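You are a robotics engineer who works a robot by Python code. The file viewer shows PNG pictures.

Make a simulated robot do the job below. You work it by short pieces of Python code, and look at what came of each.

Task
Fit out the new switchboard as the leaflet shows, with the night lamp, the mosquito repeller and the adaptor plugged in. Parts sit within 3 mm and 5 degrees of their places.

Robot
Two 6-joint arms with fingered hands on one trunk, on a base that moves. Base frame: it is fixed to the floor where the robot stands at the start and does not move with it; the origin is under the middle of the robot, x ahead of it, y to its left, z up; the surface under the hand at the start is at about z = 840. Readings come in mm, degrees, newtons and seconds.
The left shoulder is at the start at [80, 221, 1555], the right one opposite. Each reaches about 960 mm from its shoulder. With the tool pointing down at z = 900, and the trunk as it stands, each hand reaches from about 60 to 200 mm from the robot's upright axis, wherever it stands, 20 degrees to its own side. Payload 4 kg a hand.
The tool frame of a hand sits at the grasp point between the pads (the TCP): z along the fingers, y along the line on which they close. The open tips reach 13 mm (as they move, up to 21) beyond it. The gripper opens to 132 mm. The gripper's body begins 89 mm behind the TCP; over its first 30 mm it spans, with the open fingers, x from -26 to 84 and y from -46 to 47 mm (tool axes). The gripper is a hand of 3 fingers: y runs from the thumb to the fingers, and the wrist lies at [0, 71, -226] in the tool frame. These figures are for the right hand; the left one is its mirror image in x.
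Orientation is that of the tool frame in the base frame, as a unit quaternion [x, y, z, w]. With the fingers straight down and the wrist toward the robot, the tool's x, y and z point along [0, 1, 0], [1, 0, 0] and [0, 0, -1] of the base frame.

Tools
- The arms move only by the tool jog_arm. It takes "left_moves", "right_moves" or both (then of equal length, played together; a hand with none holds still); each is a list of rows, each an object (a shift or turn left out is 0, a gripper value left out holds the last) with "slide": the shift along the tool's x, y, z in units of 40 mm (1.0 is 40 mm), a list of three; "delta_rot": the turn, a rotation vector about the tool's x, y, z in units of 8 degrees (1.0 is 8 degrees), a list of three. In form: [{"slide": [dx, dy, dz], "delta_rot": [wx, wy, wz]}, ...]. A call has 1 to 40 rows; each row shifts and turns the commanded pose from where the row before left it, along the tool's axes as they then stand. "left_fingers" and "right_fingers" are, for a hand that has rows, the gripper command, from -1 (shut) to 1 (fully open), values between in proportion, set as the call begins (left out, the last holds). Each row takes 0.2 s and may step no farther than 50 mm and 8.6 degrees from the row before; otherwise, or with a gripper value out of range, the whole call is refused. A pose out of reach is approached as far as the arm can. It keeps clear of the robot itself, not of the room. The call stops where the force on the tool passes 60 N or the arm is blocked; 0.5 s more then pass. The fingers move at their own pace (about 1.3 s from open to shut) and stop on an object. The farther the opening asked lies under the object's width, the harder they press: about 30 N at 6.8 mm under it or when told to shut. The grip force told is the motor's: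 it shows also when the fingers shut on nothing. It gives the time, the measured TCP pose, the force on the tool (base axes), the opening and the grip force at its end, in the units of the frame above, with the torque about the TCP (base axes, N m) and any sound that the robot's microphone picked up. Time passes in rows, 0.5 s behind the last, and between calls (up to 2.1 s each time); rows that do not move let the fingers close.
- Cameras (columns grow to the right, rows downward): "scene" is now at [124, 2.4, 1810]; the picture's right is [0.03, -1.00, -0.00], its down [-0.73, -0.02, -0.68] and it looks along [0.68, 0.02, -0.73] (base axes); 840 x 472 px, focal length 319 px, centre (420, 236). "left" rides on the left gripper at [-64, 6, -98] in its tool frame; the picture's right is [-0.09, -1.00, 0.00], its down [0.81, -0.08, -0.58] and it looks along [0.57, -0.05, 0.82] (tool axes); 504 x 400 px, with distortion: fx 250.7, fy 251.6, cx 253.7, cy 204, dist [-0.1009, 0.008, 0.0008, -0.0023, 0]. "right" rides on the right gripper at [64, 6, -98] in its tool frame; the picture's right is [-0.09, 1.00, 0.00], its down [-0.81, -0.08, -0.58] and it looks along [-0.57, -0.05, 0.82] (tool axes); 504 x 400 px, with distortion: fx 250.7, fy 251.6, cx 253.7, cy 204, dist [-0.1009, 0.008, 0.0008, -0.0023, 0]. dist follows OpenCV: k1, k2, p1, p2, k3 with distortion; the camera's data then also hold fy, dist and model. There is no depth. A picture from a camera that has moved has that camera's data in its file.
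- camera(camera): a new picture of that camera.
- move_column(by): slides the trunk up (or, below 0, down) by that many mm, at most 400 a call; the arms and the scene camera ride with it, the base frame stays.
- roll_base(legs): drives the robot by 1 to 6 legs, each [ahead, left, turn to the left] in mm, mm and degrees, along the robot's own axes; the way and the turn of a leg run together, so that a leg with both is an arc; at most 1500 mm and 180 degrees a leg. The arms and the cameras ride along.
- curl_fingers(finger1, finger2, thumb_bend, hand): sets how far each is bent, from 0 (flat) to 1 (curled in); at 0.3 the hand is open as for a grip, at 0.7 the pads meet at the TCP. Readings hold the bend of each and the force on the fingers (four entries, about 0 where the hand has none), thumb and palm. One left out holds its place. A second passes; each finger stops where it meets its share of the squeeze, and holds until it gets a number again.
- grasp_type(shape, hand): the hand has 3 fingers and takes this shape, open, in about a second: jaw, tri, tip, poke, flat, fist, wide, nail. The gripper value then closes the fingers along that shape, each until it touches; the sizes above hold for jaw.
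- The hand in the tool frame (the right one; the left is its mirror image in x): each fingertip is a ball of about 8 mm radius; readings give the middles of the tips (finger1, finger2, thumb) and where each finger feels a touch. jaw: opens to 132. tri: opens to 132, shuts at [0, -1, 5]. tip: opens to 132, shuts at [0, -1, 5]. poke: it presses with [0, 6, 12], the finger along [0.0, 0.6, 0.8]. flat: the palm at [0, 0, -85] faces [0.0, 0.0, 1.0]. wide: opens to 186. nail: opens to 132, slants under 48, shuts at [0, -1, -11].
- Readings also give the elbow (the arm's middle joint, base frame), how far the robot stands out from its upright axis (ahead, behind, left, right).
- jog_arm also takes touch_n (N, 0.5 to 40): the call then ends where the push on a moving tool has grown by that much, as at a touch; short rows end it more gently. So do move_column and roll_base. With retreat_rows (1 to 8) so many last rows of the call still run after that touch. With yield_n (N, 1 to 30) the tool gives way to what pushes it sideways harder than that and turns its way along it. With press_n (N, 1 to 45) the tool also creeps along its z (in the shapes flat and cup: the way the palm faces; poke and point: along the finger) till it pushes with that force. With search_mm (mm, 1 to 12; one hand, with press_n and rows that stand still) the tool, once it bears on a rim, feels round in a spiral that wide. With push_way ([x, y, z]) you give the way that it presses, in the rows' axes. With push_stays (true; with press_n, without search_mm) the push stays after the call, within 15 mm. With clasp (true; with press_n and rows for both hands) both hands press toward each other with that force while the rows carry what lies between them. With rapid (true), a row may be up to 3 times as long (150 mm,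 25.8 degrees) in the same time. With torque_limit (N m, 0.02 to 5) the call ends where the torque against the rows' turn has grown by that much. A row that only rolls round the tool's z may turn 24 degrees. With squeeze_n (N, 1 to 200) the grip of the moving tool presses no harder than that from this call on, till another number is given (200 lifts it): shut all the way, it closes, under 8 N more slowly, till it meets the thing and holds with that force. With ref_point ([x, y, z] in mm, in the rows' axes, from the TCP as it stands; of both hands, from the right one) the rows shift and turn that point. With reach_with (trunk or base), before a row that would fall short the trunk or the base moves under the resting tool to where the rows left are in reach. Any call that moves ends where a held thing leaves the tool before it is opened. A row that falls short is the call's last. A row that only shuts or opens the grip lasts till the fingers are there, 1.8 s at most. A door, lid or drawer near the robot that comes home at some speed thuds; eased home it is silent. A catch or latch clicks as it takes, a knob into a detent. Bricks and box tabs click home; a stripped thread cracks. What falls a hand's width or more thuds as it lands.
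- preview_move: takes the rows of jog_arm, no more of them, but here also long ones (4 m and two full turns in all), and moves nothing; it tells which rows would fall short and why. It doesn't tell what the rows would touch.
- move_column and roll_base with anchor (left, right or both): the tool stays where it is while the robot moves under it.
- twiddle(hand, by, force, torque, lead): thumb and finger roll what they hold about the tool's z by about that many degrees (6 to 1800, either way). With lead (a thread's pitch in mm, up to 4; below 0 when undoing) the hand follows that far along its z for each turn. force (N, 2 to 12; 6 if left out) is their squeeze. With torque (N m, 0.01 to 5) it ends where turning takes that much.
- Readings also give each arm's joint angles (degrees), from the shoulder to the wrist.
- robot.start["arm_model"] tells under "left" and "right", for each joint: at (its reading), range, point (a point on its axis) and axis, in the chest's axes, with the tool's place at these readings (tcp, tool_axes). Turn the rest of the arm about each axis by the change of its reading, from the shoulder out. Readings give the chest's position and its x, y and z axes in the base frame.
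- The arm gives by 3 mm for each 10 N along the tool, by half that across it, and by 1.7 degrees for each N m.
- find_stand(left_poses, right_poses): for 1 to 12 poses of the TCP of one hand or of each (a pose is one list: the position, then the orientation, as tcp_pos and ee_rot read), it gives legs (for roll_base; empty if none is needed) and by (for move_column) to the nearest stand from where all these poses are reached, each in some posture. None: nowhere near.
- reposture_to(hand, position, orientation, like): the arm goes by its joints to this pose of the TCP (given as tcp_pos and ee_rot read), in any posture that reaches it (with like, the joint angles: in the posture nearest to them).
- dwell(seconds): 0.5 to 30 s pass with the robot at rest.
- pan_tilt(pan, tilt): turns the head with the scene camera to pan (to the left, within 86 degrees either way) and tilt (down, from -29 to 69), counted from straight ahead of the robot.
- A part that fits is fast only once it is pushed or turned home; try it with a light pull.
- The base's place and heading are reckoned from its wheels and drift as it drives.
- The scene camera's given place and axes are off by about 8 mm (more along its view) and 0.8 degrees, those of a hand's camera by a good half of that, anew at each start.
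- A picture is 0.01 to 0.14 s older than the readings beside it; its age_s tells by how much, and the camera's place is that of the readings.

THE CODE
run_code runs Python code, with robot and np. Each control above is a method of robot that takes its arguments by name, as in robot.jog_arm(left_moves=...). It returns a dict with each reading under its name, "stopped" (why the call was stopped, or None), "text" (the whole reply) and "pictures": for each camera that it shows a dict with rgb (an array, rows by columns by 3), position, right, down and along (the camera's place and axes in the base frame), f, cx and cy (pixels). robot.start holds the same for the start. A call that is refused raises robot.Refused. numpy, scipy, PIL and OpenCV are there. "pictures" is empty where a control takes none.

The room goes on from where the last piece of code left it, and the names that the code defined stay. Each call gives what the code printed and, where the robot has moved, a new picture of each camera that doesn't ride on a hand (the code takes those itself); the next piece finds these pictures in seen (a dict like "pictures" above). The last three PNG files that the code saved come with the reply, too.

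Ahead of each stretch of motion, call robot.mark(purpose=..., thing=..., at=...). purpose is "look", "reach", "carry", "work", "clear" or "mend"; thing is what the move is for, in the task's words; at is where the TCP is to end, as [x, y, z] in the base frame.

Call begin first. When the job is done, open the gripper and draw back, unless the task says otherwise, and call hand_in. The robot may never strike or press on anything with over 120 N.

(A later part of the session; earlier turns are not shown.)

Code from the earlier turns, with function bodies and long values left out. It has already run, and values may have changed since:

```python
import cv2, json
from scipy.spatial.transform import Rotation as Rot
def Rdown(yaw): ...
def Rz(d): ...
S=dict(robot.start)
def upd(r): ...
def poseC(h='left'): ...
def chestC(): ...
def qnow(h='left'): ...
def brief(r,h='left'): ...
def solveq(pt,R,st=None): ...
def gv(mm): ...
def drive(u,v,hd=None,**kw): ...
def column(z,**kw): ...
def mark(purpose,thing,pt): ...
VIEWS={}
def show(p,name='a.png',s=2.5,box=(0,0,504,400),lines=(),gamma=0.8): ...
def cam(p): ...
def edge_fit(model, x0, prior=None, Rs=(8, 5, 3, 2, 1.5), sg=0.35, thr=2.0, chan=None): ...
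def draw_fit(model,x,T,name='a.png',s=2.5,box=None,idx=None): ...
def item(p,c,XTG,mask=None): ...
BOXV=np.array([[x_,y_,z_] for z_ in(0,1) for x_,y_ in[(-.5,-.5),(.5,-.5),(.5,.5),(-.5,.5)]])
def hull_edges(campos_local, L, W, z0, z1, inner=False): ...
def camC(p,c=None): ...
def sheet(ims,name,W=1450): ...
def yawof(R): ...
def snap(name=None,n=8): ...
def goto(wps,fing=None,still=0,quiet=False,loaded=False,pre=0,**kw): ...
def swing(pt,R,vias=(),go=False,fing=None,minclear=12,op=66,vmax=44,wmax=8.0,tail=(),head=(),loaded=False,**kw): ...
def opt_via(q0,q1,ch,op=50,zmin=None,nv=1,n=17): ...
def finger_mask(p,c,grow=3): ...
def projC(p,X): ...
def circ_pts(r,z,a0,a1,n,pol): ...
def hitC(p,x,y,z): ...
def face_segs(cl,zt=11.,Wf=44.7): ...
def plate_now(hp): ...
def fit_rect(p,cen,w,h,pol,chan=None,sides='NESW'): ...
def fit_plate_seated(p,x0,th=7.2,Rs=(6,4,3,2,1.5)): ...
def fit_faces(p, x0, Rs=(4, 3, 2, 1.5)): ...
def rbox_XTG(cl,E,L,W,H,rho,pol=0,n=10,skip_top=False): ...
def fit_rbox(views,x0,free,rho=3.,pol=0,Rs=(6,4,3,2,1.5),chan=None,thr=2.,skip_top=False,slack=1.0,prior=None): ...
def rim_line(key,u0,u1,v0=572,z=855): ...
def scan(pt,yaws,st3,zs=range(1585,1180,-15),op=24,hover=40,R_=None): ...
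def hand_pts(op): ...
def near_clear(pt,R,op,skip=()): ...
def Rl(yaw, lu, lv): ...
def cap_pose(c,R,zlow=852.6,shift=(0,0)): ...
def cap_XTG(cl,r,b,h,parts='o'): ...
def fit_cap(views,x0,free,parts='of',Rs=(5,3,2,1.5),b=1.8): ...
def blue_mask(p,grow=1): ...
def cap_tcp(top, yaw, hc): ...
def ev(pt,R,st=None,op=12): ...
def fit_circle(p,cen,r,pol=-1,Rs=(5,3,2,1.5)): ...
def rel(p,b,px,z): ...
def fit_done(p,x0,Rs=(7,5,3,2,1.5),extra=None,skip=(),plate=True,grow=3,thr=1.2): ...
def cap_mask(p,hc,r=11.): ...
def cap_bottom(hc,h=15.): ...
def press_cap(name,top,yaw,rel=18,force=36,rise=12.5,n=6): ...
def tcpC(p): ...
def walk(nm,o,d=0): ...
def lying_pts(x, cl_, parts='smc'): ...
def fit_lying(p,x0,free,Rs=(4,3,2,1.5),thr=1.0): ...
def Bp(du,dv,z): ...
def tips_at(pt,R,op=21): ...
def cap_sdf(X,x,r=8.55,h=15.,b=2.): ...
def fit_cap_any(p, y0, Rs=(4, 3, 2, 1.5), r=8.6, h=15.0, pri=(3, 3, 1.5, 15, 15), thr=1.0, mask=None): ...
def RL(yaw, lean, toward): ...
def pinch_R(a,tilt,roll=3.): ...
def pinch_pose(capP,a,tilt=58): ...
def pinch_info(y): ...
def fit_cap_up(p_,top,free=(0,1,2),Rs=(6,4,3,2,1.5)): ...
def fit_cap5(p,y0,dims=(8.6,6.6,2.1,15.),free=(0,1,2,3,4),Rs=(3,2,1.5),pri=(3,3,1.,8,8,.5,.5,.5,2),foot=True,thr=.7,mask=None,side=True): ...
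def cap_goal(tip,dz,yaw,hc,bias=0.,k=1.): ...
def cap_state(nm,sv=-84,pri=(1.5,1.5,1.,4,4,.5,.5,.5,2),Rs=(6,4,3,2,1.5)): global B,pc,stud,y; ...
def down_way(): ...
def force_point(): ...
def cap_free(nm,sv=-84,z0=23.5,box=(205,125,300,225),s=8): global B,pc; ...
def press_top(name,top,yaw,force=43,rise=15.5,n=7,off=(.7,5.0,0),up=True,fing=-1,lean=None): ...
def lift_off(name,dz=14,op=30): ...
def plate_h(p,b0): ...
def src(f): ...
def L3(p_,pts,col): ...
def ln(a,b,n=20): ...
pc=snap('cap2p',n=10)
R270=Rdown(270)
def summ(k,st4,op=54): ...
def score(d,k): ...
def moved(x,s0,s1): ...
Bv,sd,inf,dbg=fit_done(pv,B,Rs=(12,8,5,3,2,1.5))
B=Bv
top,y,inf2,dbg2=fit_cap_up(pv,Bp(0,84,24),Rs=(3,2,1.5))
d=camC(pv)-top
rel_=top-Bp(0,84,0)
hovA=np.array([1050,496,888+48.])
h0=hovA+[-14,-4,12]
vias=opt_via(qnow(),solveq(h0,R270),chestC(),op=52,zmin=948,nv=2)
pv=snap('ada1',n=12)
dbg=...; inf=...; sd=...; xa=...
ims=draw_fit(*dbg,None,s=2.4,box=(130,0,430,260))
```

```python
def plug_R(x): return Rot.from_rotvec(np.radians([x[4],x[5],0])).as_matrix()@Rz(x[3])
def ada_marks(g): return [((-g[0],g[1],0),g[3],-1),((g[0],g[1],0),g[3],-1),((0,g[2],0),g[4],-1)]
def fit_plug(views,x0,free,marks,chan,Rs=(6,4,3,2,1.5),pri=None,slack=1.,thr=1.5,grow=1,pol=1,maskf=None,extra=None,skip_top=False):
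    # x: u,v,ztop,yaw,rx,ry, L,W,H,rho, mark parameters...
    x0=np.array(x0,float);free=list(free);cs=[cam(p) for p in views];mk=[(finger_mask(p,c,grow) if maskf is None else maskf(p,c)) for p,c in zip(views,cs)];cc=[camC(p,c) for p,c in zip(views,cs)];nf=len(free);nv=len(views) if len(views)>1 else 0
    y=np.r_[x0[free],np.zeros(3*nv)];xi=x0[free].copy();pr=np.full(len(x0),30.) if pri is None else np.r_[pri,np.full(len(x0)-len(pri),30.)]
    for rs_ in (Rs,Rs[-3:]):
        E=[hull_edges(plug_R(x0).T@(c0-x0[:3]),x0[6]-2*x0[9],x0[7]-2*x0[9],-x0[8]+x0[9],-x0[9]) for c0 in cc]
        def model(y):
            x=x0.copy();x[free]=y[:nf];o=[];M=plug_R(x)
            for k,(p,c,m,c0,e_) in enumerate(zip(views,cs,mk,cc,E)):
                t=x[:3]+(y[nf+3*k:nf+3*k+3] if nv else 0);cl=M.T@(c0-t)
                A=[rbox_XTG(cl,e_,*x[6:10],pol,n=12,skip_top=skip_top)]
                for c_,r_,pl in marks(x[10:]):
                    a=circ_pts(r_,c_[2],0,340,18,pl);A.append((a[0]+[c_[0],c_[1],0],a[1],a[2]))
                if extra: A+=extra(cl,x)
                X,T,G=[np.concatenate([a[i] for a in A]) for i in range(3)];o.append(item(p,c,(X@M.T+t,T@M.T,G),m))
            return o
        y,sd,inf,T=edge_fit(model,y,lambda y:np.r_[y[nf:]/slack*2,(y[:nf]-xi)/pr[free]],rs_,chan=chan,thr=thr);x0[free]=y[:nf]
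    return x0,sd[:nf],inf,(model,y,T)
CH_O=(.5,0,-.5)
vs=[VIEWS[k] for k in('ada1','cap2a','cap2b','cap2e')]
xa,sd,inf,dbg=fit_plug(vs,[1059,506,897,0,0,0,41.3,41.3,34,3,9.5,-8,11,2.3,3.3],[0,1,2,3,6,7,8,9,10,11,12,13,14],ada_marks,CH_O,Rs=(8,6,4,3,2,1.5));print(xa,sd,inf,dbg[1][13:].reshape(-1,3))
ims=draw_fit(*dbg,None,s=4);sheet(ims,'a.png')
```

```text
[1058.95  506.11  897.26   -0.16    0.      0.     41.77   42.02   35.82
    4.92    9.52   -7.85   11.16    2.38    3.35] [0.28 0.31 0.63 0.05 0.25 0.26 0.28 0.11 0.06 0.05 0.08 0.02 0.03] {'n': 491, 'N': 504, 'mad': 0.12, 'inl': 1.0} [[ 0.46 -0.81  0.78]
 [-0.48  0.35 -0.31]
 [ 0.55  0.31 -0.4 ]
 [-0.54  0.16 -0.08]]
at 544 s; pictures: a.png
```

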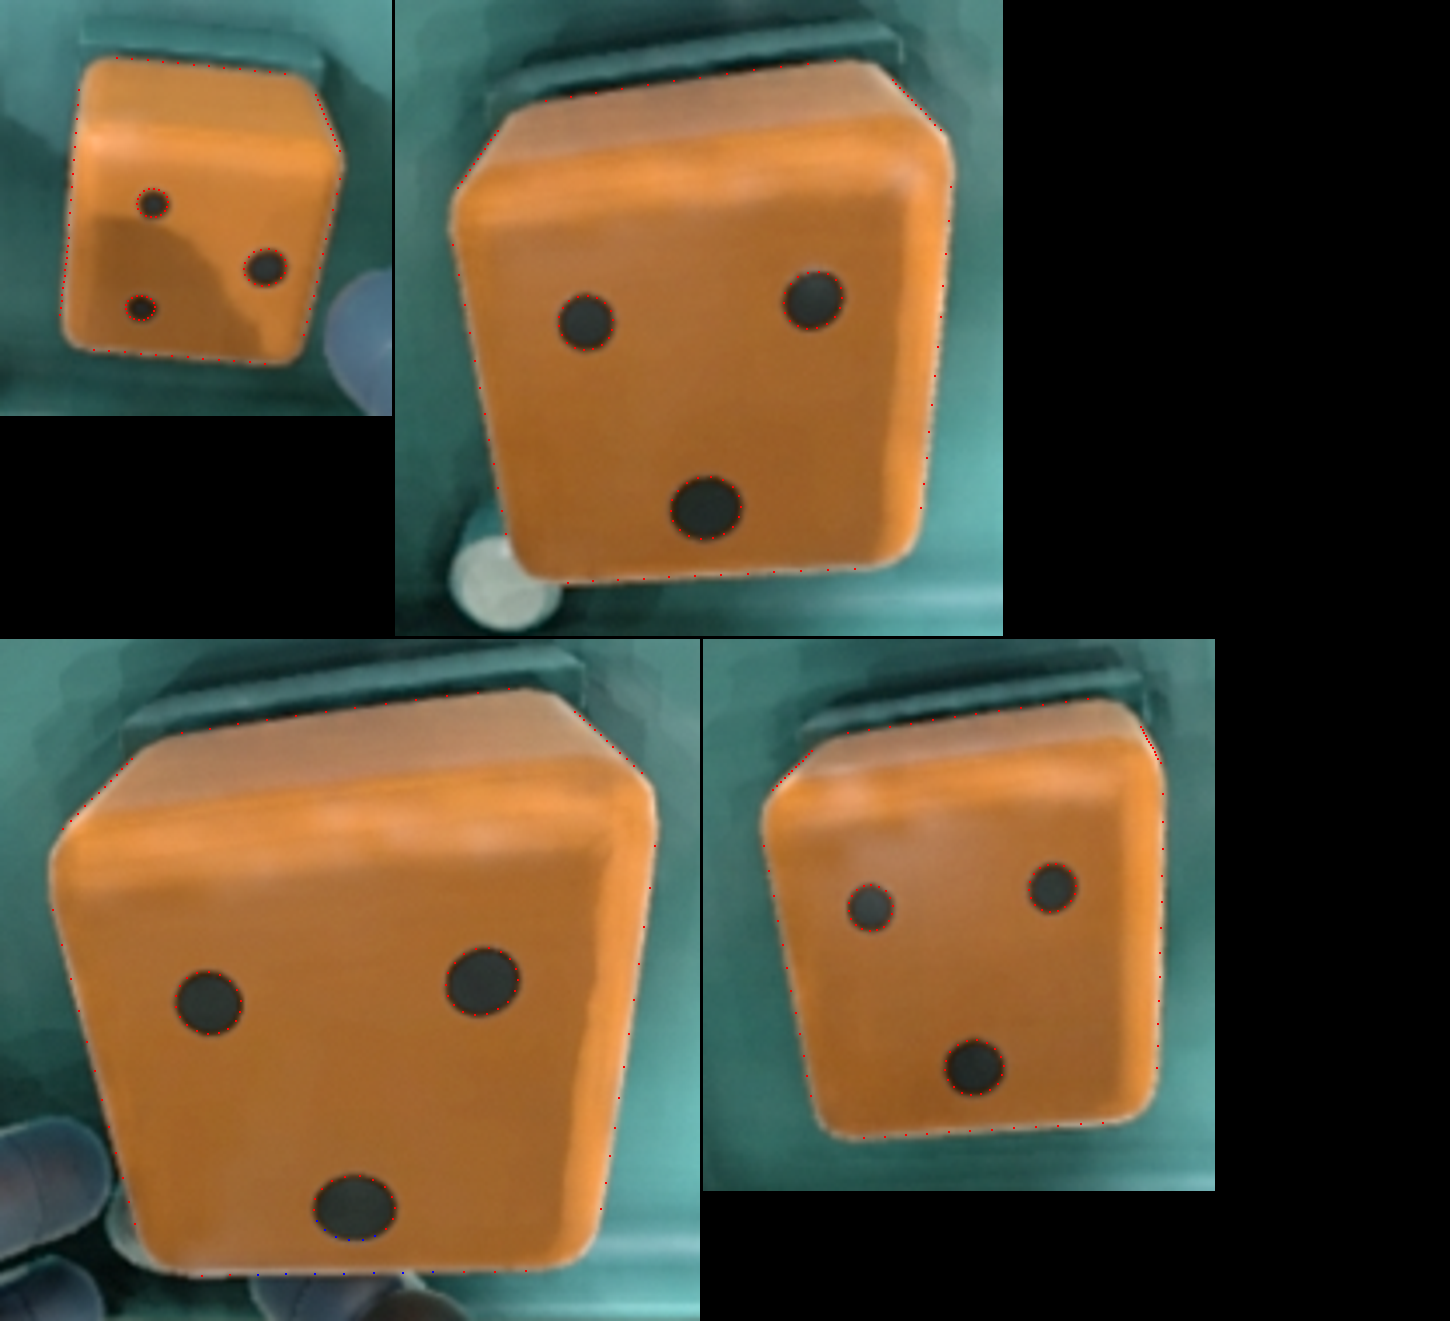

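```python
ADA=np.array([42,42,36,5,9.52,-7.9,11.15,2.38,3.35])
def fit1(p,x0,dims,marks,chan,free=(0,1,2,3),pri=(5,5,3,3,3,3),**k):
    x,sd,inf,dbg=fit_plug([p],np.r_[x0[:6],dims],free,marks,chan,pri=np.array(pri,float),**k);return x[:6],sd,inf,dbg
xa,sd,inf,dbg=fit1(pv,[1059.4,505.3,898,-.16,0,0],ADA,ada_marks,CH_O);print(xa,sd,inf)
gA=np.r_[xa[:2],xa[2]-11.5];RA=Rdown(270+xa[3]);mark('reach','adaptor',gA)
print({k:round(v,1) for k,v in near_clear(gA,RA,51).items() if v<16})
goto([(gA+[0,0,36],RA,1),(gA+[0,0,27],None,1)])
pv=snap('ada2',n=10);xa,sd,inf,dbg=fit1(pv,xa,ADA,ada_marks,CH_O);p,R=poseC();print(xa,inf,'in tool',R.T@(xa[:3]-p),yawof(R))
sheet(draw_fit(*dbg,None,s=2.6,box=(120,60,380,280)),'a.png')
```

```text
[1059.54  505.34  897.89   -0.18    0.      0.  ] [0.11 0.05 0.21 0.17] {'n': 126, 'N': 126, 'mad': 0.18, 'inl': 1.0}
{'ada': 4.6, 'adaH': 13.1, 'rep': 3.9, 'backW': 15.3}
t 545.1 stop None pC [1058.1   507.96  913.7 ] q [40.2, 40.5, 0.0, 47.6, -21.8, -53.2, -144.5] F [0.5, -0.7, -0.1] T [-0.01, -0.01, -0.02] open 51.0 grip 0.1 stand [ 777.45 -342.2    21.99 1449.6 ]
[1059.88  506.39  896.38   -0.23    0.      0.  ] {'n': 126, 'N': 126, 'mad': 0.13, 'inl': 1.0} in tool [ 0.93  1.15 16.65] 269.8574415592818
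at 545 s; pictures: scene, a.png
```

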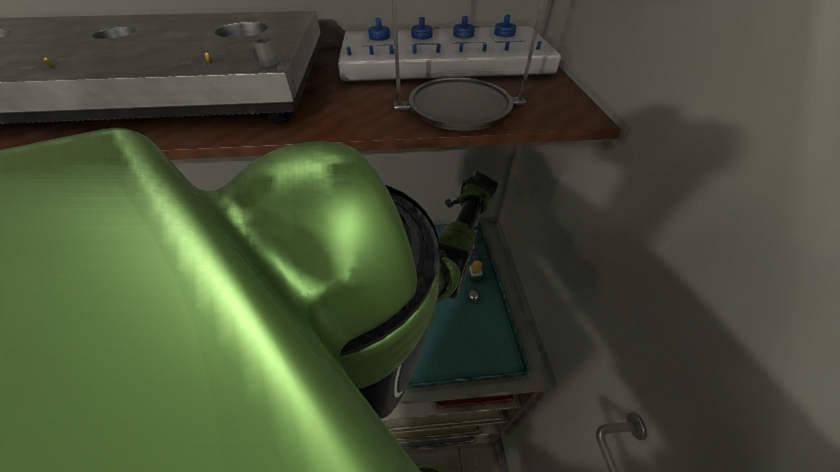

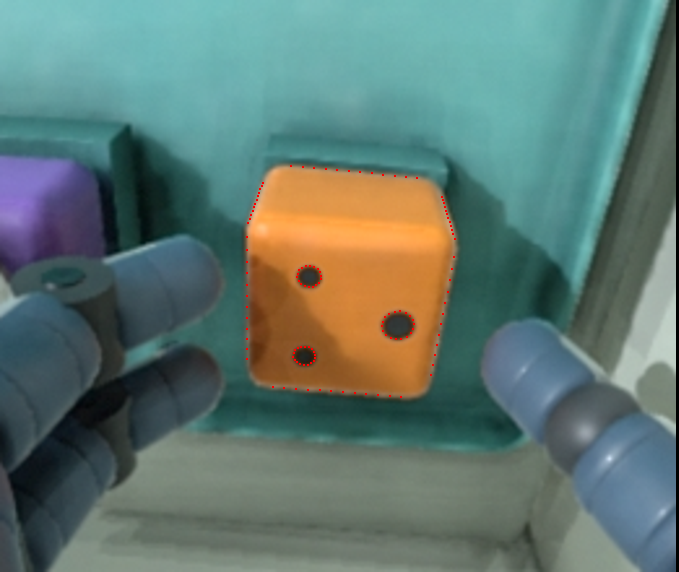

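```python
gA=xa[:3]-R@[.7,0,-11.5]
r=goto([(gA+[0,0,12],None,1),(gA,None,2)],touch_n=4)
pv=snap('ada3',n=8);x3,sd,inf,dbg=fit1(pv,xa,ADA,ada_marks,CH_O);p,R=poseC();print(x3,inf,'in tool',R.T@(x3[:3]-p),S['left_finger forces'])
sheet(draw_fit(*dbg,None,s=2.6,box=(120,60,380,300)),'a.png')
```

```text
t 546.7 stop None pC [1058.88  506.23  885.8 ] q [40.2, 41.8, 0.0, 40.5, -23.6, -47.8, -141.5] F [0.5, -0.5, 0.1] T [0.02, -0.01, -0.01] open 51.0 grip 0.0 stand [ 777.45 -342.2    21.99 1449.6 ]
[1059.8   507.14  896.29   -0.11    0.      0.  ] {'n': 126, 'N': 126, 'mad': 0.14, 'inl': 0.98} in tool [  1.62   0.51 -11.18] [0.0, 0.1, 0.0, 0.0, 0.1, 0.0]
at 547 s; pictures: scene, a.png
```

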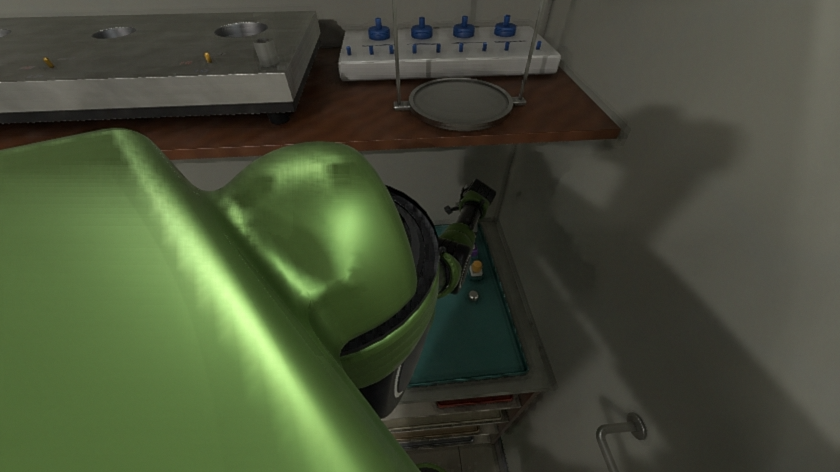

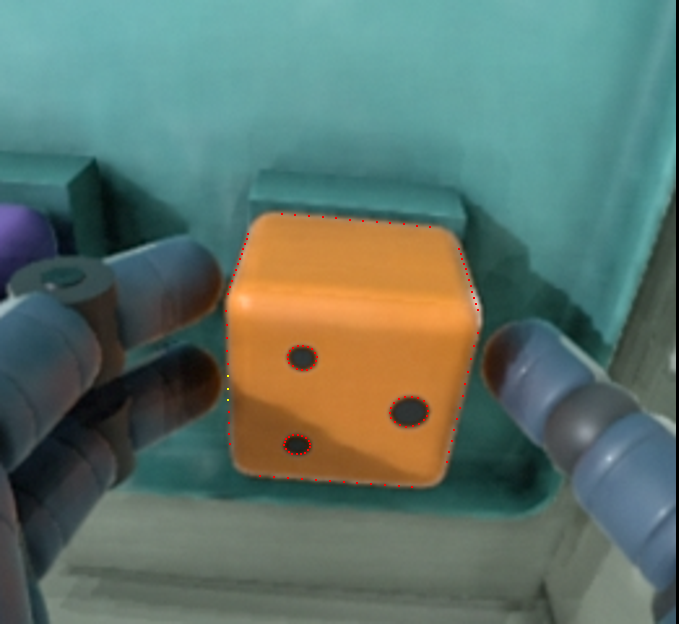

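```python
def held6(p,x):
    t,R=tcpC(p);M=R.T@plug_R(x);return np.r_[R.T@(x[:3]-t),Rot.from_matrix(M@BH.T).as_rotvec(degrees=True)]
BH=Rdown(270).T   # plug frame as it lies in the tool frame at the pick
def from_held(h,t,R):
    M=R@Rot.from_rotvec(h[3:6],degrees=True).as_matrix()@BH;z=M[:,2];rv=np.cross([0,0,1.],z);s=np.linalg.norm(rv);rv=rv/s*np.arcsin(min(s,1)) if s>1e-9 else rv
    Mz=Rot.from_rotvec(rv).as_matrix().T@M;return np.r_[t+R@h[:3],np.degrees(np.arctan2(Mz[1,0],Mz[0,0])),np.degrees(rv[:2])]
def plug_state(nm,h,dims,marks,chan,n=10,pri=(3,3,2,3,4,4),Rs=(6,4,3,2,1.5),**k):
    global pc
    pc=snap(nm,n=n);t,R=tcpC(pc);x,sd,inf,dbg=fit1(pc,from_held(h,t,R),dims,marks,chan,free=(0,1,2,3,4,5),pri=pri,Rs=Rs,**k);h1=held6(pc,x)
    print('plug',x,'sd',sd,inf,'\n held',h1,S['left_finger forces'],S['left_wrist_force']);return x,h1,dbg
h0=held6(pv,x3)
r=upd(robot.jog_arm(left_moves=[dict(slide=[0,0,0])]*3,left_fingers=-1,squeeze_n=26));brief(r);print(S['left_fingertips'],S['left_touch'])
x4,hA,dbg=plug_state('ada4',h0,ADA,ada_marks,CH_O,maskf=lambda p,c:blue_mask(p,1))
sheet(draw_fit(*dbg,None,s=3.5,box=(150,100,350,280)),'a.png')
```

```text
t 548.3 stop None pC [1059.22  505.87  885.5 ] q [40.1, 41.8, 0.0, 40.5, -23.7, -47.8, -141.4] F [-0.6, 0.4, -0.3] T [0.0, 0.0, -0.01] open 38.2 grip 25.7 stand [ 777.45 -342.2    21.99 1449.6 ]
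[[-12.0, 27.6, 5.5], [11.9, 27.5, 4.2], [0.0, -24.3, 2.7]] [[-11.8, 21.9, 5.0], [11.9, 22.9, 4.7], [0.3, -18.7, 3.5]]
plug [1059.56  505.64  897.39   -0.39    2.27    0.33] sd [0.08 0.03 0.09 0.16 0.17 0.13] {'n': 125, 'N': 126, 'mad': 0.11, 'inl': 0.96} 
 held [  1.07   1.63 -12.51   2.1   -0.77   0.24] [12.6, 13.2, 0.1, 0.1, 25.6, 0.0] [-0.6, 0.4, -0.3]
at 548 s; pictures: scene, a.png
```

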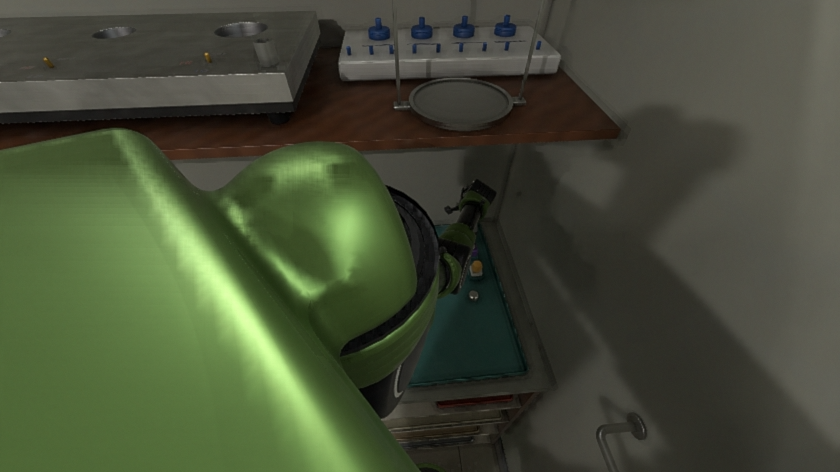

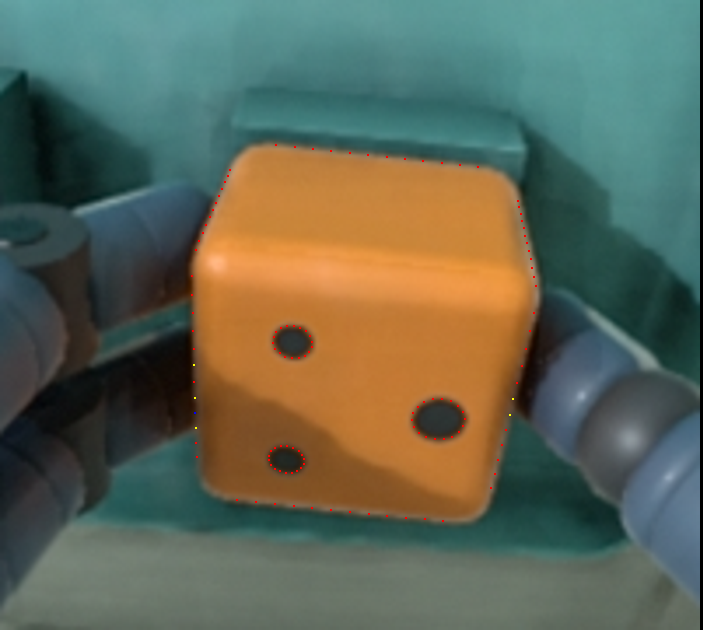

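```python
p,R=poseC();mark('carry','adaptor',[396,459,920])
r=goto([(p+[0,0,4],None,1),(p+[0,0,24],None,3)],touch_n=12)
if not r['stopped']:
    p1,_=poseC();r=goto([(p1+[-3,-2,22],None,1)])
x5,hA,dbg=plug_state('ada5',hA,ADA,ada_marks,CH_O,maskf=lambda p,c:blue_mask(p,1))
sheet(draw_fit(*dbg,None,s=4,box=(130,40,380,280)),'a.png')
```

```text
t 549.8 stop None pC [1059.66  506.27  908.3 ] q [40.1, 40.4, 0.0, 47.0, -22.0, -52.6, -144.0] F [-0.2, 0.3, 0.2] T [0.0, 0.0, 0.0] open 38.2 grip 25.9 stand [ 777.45 -342.2    21.99 1449.6 ]
t 550.5 stop None pC [1056.4   502.44  931.  ] q [40.3, 38.8, 0.0, 53.8, -20.6, -57.2, -146.5] F [-0.4, 0.7, -0.7] T [0.0, 0.02, 0.01] open 38.2 grip 25.6 stand [ 777.45 -342.2    21.99 1449.6 ]
plug [1057.36  501.66  945.11   -0.54    2.1     0.33] sd [0.08 0.03 0.09 0.17 0.18 0.14] {'n': 126, 'N': 126, 'mad': 0.15, 'inl': 0.96} 
 held [  1.08   1.42 -12.4    1.82  -0.86   0.39] [12.5, 12.9, 0.0, 0.0, 25.5, 0.0] [-0.4, 0.7, -0.7]
at 551 s; pictures: scene, a.png
```

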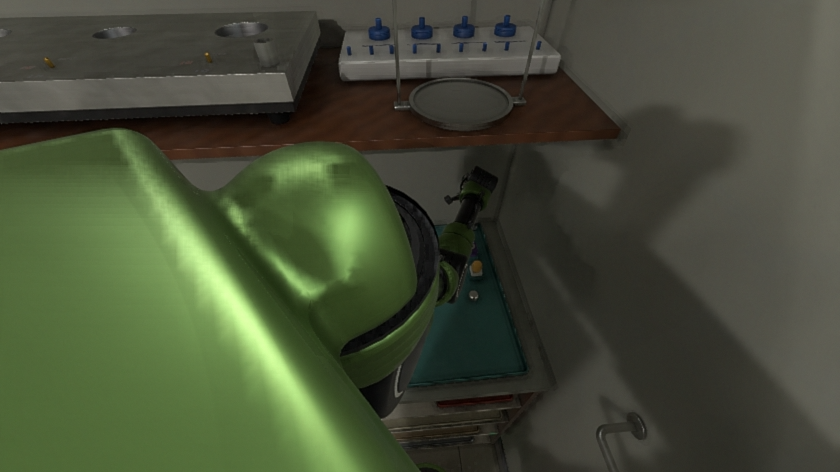

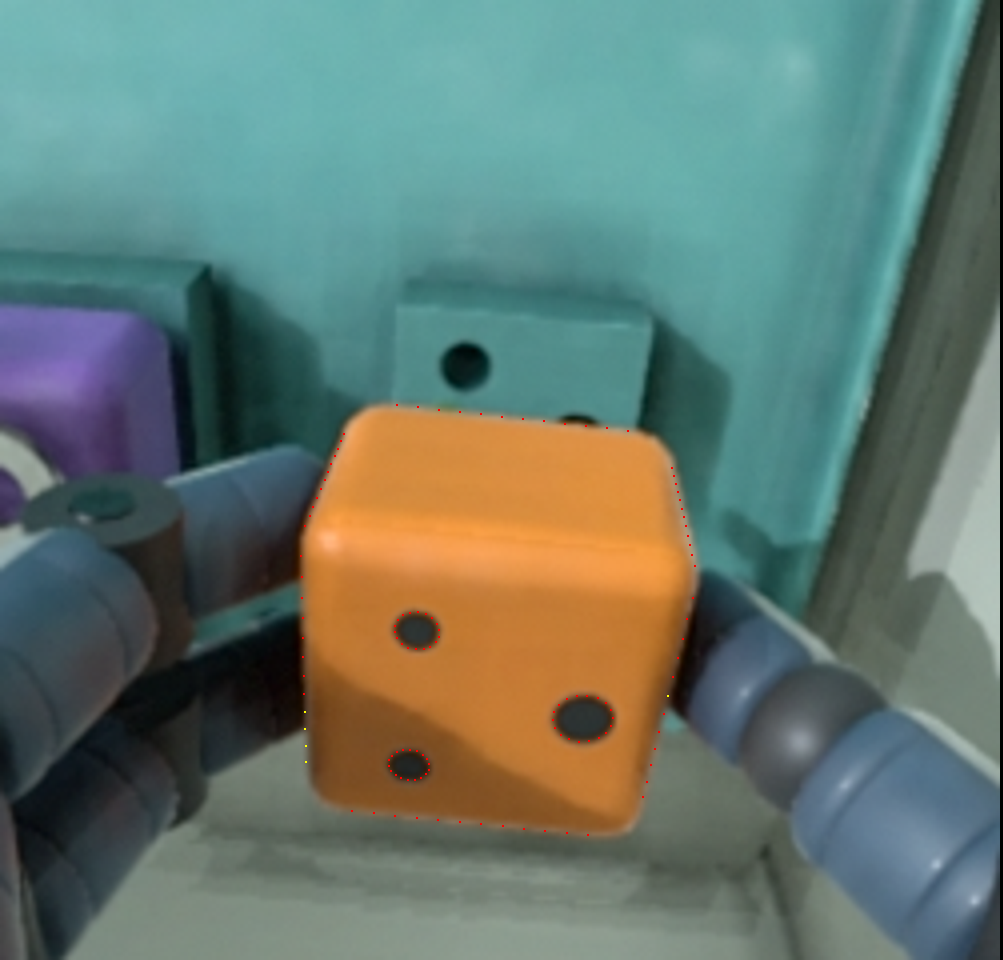

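```python
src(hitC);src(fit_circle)
def px(X,Y,s=4,b=(130,40)): return np.array([X/s+b[0]-.5,Y/s+b[1]-.5])
for nm,q in dict(hole=(466,366),c1=(397,302),c2=(652,318),e=(577,415),l=(393,403),r=(640,425)).items(): print(nm,hitC(pc,px(*q),861.8)-[1059.5,506,0])
def plug_goal(target,yaw,h):
    # target: top centre of the plug, upright, at this yaw
    Rr=Rot.from_rotvec(h[3:6],degrees=True).as_matrix()@BH;R=Rz(yaw)@Rr.T;return np.array(target)-R@h[:3],R
seat=Bp(-70,45,11+36);pS,RS=plug_goal(seat,90+B[3],hA);print(pS,yawof(RS))
for dz in (-6,0,18,30,45): print(dz,ev(pS+[0,0,dz],RS,op=38))
```

```text
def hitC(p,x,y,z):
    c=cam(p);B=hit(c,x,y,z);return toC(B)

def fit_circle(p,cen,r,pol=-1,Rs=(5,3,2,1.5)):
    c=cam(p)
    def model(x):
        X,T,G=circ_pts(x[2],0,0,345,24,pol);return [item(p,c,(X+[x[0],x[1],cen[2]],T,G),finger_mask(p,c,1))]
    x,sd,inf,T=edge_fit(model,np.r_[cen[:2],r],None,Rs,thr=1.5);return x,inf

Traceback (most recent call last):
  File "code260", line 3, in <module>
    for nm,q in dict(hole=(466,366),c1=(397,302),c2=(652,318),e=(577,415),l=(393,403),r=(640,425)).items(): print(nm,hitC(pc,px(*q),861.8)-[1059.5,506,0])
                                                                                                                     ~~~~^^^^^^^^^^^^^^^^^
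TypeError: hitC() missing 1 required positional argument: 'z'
at 551 s; pictures: none, as the robot has not moved
```

```python
for nm,q in dict(hole=(466,366),c1=(397,302),c2=(652,318),e=(577,415),l=(393,403),r=(640,425)).items(): print(nm,hitC(pc,*px(*q),861.8)-[1059.5,506,0])
def plug_goal(target,yaw,h):
    # target: top centre of the plug, upright, at this yaw
    Rr=Rot.from_rotvec(h[3:6],degrees=True).as_matrix()@BH;R=Rz(yaw)@Rr.T;return np.array(target)-R@h[:3],R
seat=Bp(-70,45,11+36);pS,RS=plug_goal(seat,90+B[3],hA);print(pS,yawof(RS))
for dz in (-6,0,18,30,45): print(dz,ev(pS+[0,0,dz],RS,op=38))
```

```text
hole [-11.12  -9.79 861.8 ]
c1 [-21.28 -22.17 861.8 ]
c2 [-22.55  21.17 861.8 ]
e [ -3.89  10.66 861.8 ]
l [ -3.19 -22.3  861.8 ]
r [ -3.09  22.25 861.8 ]
[394.69 458.24 918.36] 0.5130915618427914
-6 ([96.7, 50.8, 0.0, 27.8, -37.1, -63.2, -105.2], 10.3, {'leaf': 34, 'back': 79, 'shelf': 92, 'right': 387})
0 ([96.7, 49.9, 0.0, 30.6, -36.6, -64.7, -106.4], 10.3, {'leaf': 32, 'back': 79, 'shelf': 95, 'right': 387})
18 ([96.7, 48.2, 0.0, 36.9, -35.4, -68.5, -109.4], 10.3, {'leaf': 31, 'back': 79, 'shelf': 103, 'right': 386})
30 ([96.7, 47.6, 0.0, 40.2, -34.8, -70.6, -111.0], 10.3, {'leaf': 32, 'back': 79, 'shelf': 105, 'right': 386})
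45 ([96.7, 47.0, 0.0, 43.8, -34.3, -73.1, -112.8], 10.3, {'leaf': 34, 'back': 79, 'shelf': 108, 'right': 386})
at 551 s; pictures: none, as the robot has not moved
```

```python
p,R=poseC();hd=[(p+[-35,-10,22],R)];hv=pS+[14,0,50]
vias=opt_via(solveq(*hd[-1]),solveq(hv,RS),chestC(),op=38,zmin=962,nv=2)
swing(hv,RS,vias=vias,head=hd,tail=[(pS+[2,0,38],RS),(pS+[0,0,27],RS)],op=38)
```

```text
({'leaf': (31, 2), 'shelf': (34, 3), 'counter': (98, 6), 'back': (29, 6), 'right': (107, 3)}, 956, 11)
18 [[1021, 494, 956], [940, 492, 968], [853, 495, 971], [755, 505, 972], [637, 510, 974], [518, 489, 972]] every row is in reach
at 551 s; pictures: scene
```

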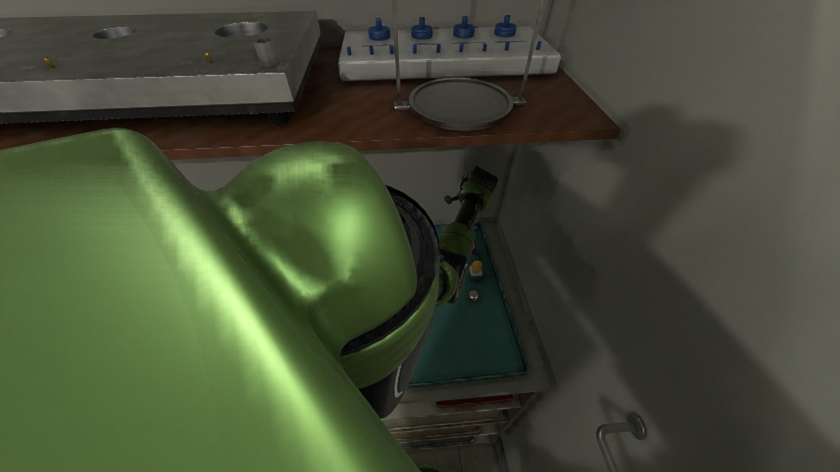

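```python
mark('carry','adaptor',pS)
swing(hv,RS,vias=vias,head=hd,tail=[(pS+[2,0,38],RS),(pS+[0,0,27],RS)],op=38,go=True)
def plug_mask(p,x,dims,grow=3,down=0):
    V=(BOXV*[dims[0],dims[1],dims[2]+down]+[0,0,-dims[2]-down])@plug_R(x).T+x[:3];m=np.zeros((400,504),np.uint8)
    cv2.fillConvexPoly(m,cv2.convexHull(projC(p,V).round().astype(np.int32)),1);return cv2.dilate(m,np.ones((2*grow+1,2*grow+1),np.uint8))
def plug_vs_board(nm,h,dims,marks,chan,slot,pin=17,Rs=(8,5,3,2,1.5),box=(120,0,400,290),s=3.2,**k):
    global B
    x,h1,dbg=plug_state(nm,h,dims,marks,chan,**k);B,sd,inf,dbg2=fit_done(pc,B,extra=plug_mask(pc,x,dims),Rs=Rs);print('board',B,inf)
    M=plug_R(x);face=Bp(*slot,11);bot=x[:3]+M@[0,0,-dims[2]];tip=bot+M@[0,0,-pin]
    print('bottom-face',bot-face,'pins-face',tip-face,'yaw err',round(x[3]-90-B[3],2),'tilt',x[4:6])
    sheet(draw_fit(*dbg,None,s=s*.75,box=box)+draw_fit(*dbg2,None,s=1.4,box=(0,0,504,330)),'a.png');return x,h1
bm=lambda p,c:blue_mask(p,1)
x6,hA=plug_vs_board('ada6',hA,ADA,ada_marks,CH_O,(-70,45),maskf=bm)
```

```text
({'leaf': (31, 2), 'shelf': (34, 3), 'counter': (98, 6), 'back': (29, 6), 'right': (107, 3)}, 956, 11)
t 554.8 stop None pC [396.56 453.71 947.9 ] q [97.1, 46.0, 0.0, 43.8, -34.7, -72.1, -112.4] F [0.0, -0.5, -0.8] T [0.0, 0.04, 0.02] open 37.9 grip 26.4 stand [ 777.45 -342.2    21.99 1448.2 ]
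plug [393.45 456.67 960.48  90.36  -1.01  -0.49] sd [0.03 0.08 0.09 0.18 0.14 0.18] {'n': 125, 'N': 126, 'mad': 0.14, 'inl': 0.98} 
 held [  1.74   0.05 -12.     1.17  -1.75   0.19] [12.9, 12.1, 0.0, 0.0, 25.1, 0.0] [0.0, -0.5, -0.8]
board [464.01 413.57 883.53   0.02] {'n': 141, 'N': 314, 'mad': 0.2, 'inl': 1.0}
bottom-face [-0.23 -2.51 29.96] pins-face [-0.09 -2.81 12.96] yaw err 0.34 tilt [-1.01 -0.49]
at 555 s; pictures: scene, a.png
```

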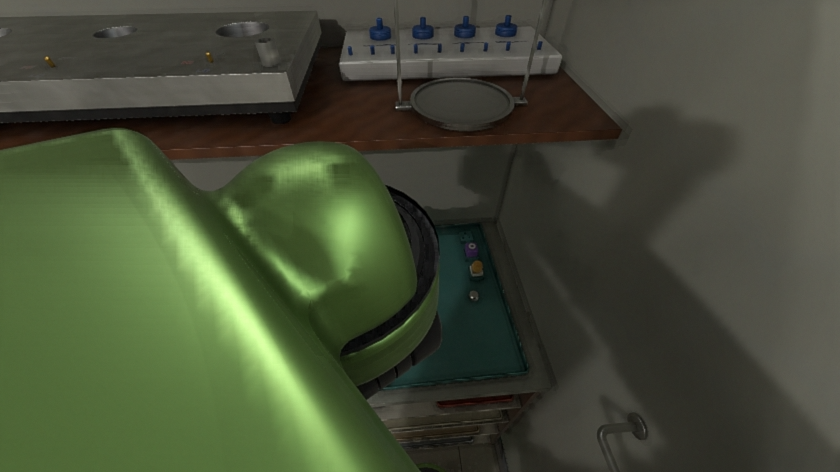

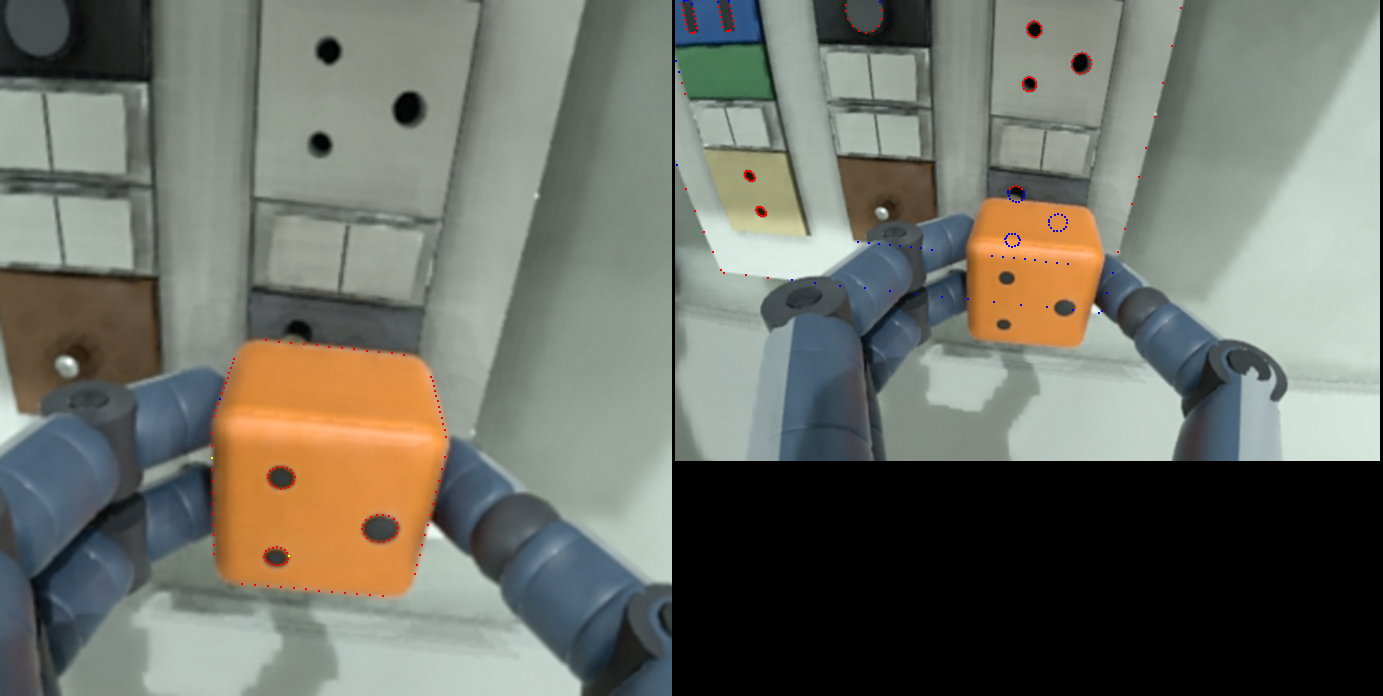

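```python
pS,RS=plug_goal(Bp(-70,45,47),90+B[3],hA)
goto([(pS+[0,0,24],RS,1),(pS+[0,0,20.5],None,1)])
x7,hA=plug_vs_board('ada7',hA,ADA,ada_marks,CH_O,(-70,45),maskf=bm,Rs=(5,3,2,1.5))
```

```text
t 556.3 stop None pC [396.3  457.82 939.9 ] q [97.0, 45.9, 0.0, 42.5, -35.1, -70.2, -110.8] F [0.0, -0.7, -0.6] T [0.01, 0.03, -0.04] open 37.9 grip 26.3 stand [ 777.45 -342.2    21.99 1448.2 ]
plug [394.92 459.61 951.67  90.42  -0.06  -0.15] sd [0.03 0.08 0.09 0.18 0.14 0.18] {'n': 125, 'N': 126, 'mad': 0.15, 'inl': 0.99} 
 held [  1.75   0.05 -12.     1.1   -1.68   0.23] [12.9, 12.2, 0.0, 0.1, 25.1, 0.0] [0.0, -0.7, -0.6]
board [465.6  413.35 883.44   0.14] {'n': 117, 'N': 314, 'mad': 0.2, 'inl': 0.98}
bottom-face [-0.48  1.4  21.23] pins-face [-0.43  1.38  4.23] yaw err 0.28 tilt [-0.06 -0.15]
at 556 s; pictures: scene, a.png
```

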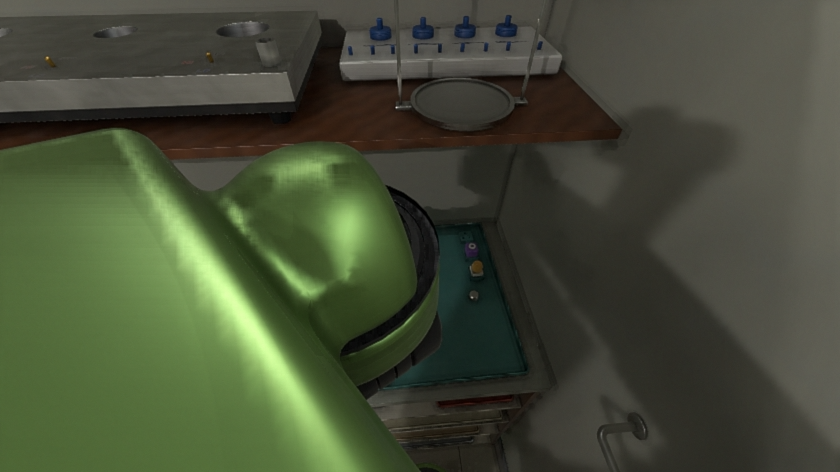

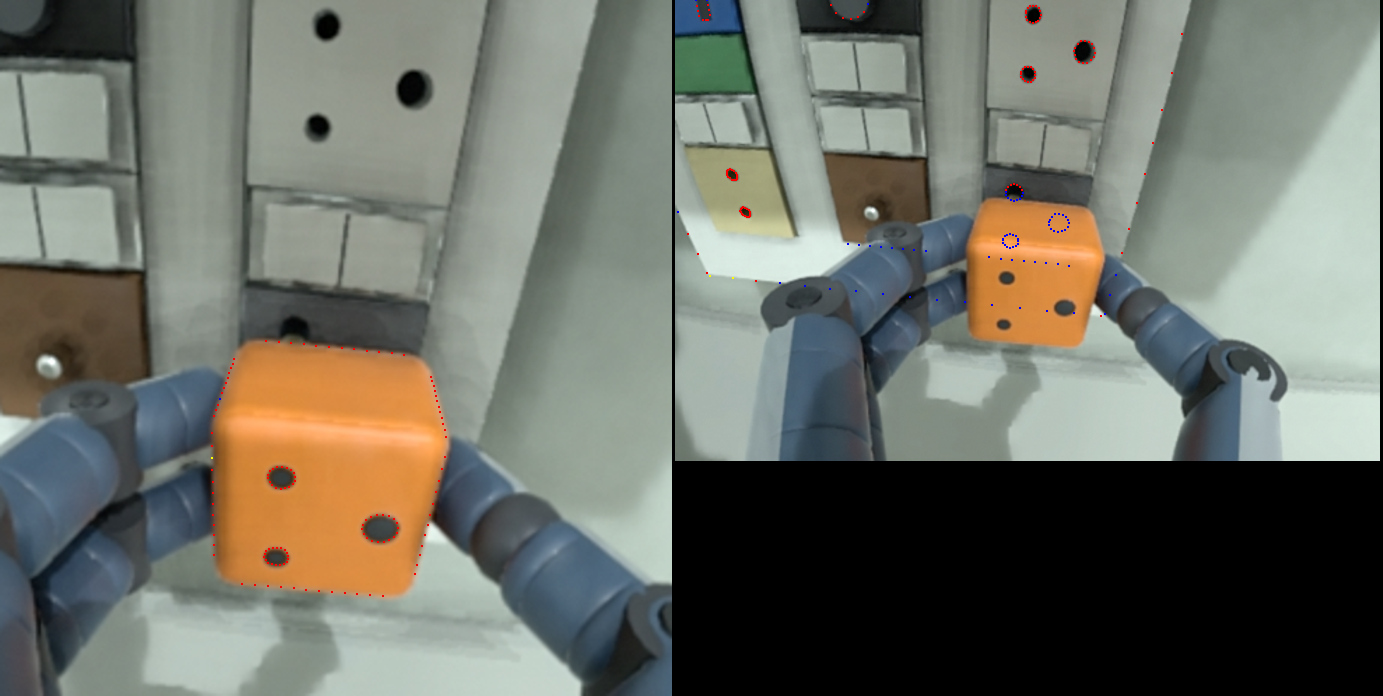

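```python
def pin_lines(p,x,H,pins,L):
    o=[];a=np.linspace(0,2*np.pi,40)
    for px_,py_,r_ in pins: o.append((projC(p,np.c_[px_+r_*np.cos(a),py_+r_*np.sin(a),np.full(40,-H-L)]@plug_R(x).T+x[:3]),(255,0,0)))
    return o
im0=show(pc,None,14,(222,120,266,160),lines=pin_lines(pc,x7,36,[(-12,-9.7,3.3)],16),gamma=.6)
p,R=poseC();d=np.array([.43,-1.3,0]);mark('work','adaptor',p+d-[0,0,21])
r=goto([(p+d-[0,0,1.5],None,1),(p+d-[0,0,14],None,5)],touch_n=5)
x8,hA=plug_vs_board('ada8',hA,ADA,ada_marks,CH_O,(-70,45),maskf=bm,Rs=(5,3,2,1.5))
sheet([im0,show(pc,None,14,(222,120,266,160),gamma=.6)],'b.png')
```

```text
t 558.1 stop None pC [396.03 456.49 926.7 ] q [97.0, 46.7, 0.0, 38.7, -35.7, -67.8, -109.0] F [-0.4, -1.7, 2.6] T [-0.07, 0.01, -0.01] open 38.1 grip 26.2 stand [ 777.52 -342.27   21.99 1448.2 ]
plug [393.03 459.21 939.15  90.06  -1.21  -0.59] sd [0.03 0.08 0.09 0.18 0.14 0.19] {'n': 125, 'N': 126, 'mad': 0.14, 'inl': 1.0} 
 held [  2.07  -0.18 -12.2    0.69  -2.83   0.48] [14.1, 12.6, 0.0, 0.1, 26.0, 0.0] [-0.4, -1.7, 2.6]
board [463.88 413.15 883.82   0.11] {'n': 104, 'N': 314, 'mad': 0.24, 'inl': 0.98}
bottom-face [-0.39  0.43  8.35] pins-face [-0.22  0.07 -8.65] yaw err -0.05 tilt [-1.21 -0.59]
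at 558 s; pictures: scene, a.png, b.png
```

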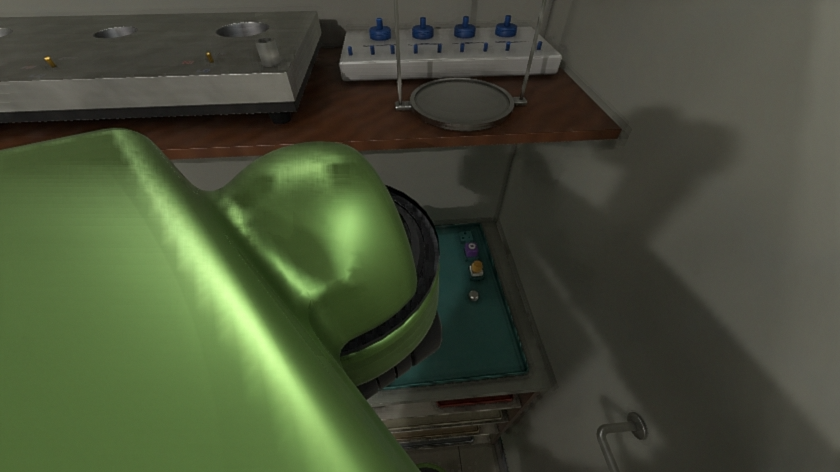

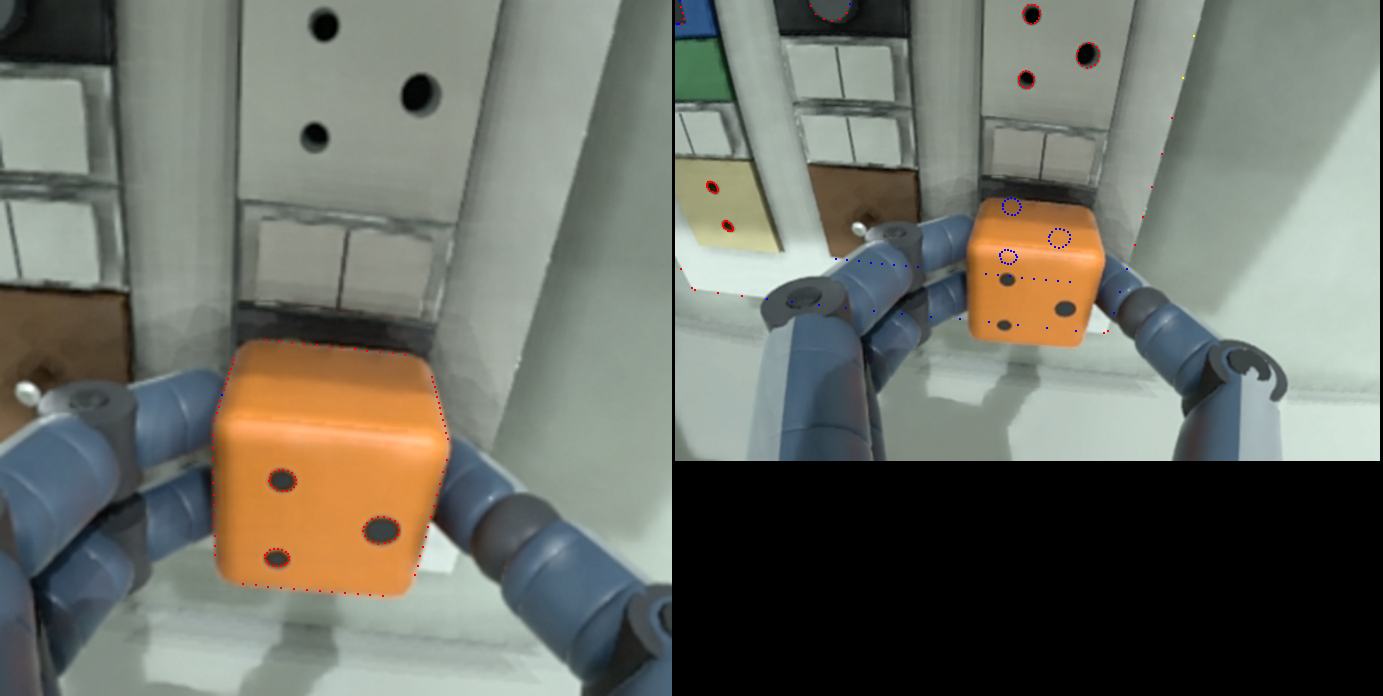

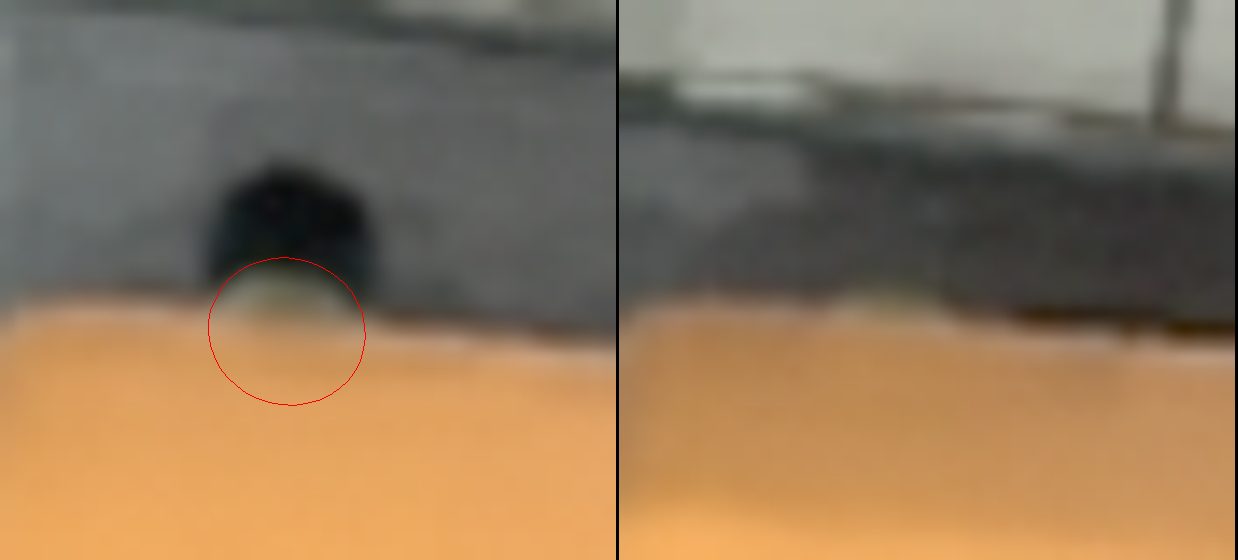

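```python
r=upd(robot.jog_arm(left_moves=[dict(slide=[0,0,0])]*8,press_n=32,left_fingers=-1,squeeze_n=200));brief(r)
x9,hA2=plug_vs_board('ada9',hA,ADA,ada_marks,CH_O,(-70,45),maskf=bm,Rs=(6,5,3,2,1.5))
```

```text
t 559.9 stop None pC [394.66 457.67 915.5 ] q [97.1, 49.5, 0.0, 30.5, -37.2, -63.1, -105.5] F [-4.0, -7.6, 29.1] T [-0.26, -0.18, -0.04] open 41.6 grip 29.6 stand [ 777.52 -342.27   21.99 1450.6 ]
  >> heard: snap
plug [394.57 459.01 930.14  90.27  -0.67   0.58] sd [0.03 0.08 0.09 0.18 0.14 0.18] {'n': 126, 'N': 126, 'mad': 0.18, 'inl': 1.0} 
 held [  1.82   1.78 -14.74   1.59  -2.86   0.25] [18.3, 17.9, 0.0, 0.1, 34.2, 0.1] [-4.0, -7.6, 29.1]
board [464.51 413.48 883.45   0.11] {'n': 91, 'N': 314, 'mad': 0.28, 'inl': 0.93}
bottom-face [-0.22  0.25 -0.31] pins-face [ -0.39   0.06 -17.3 ] yaw err 0.16 tilt [-0.67  0.58]
at 560 s; pictures: scene, a.png
```

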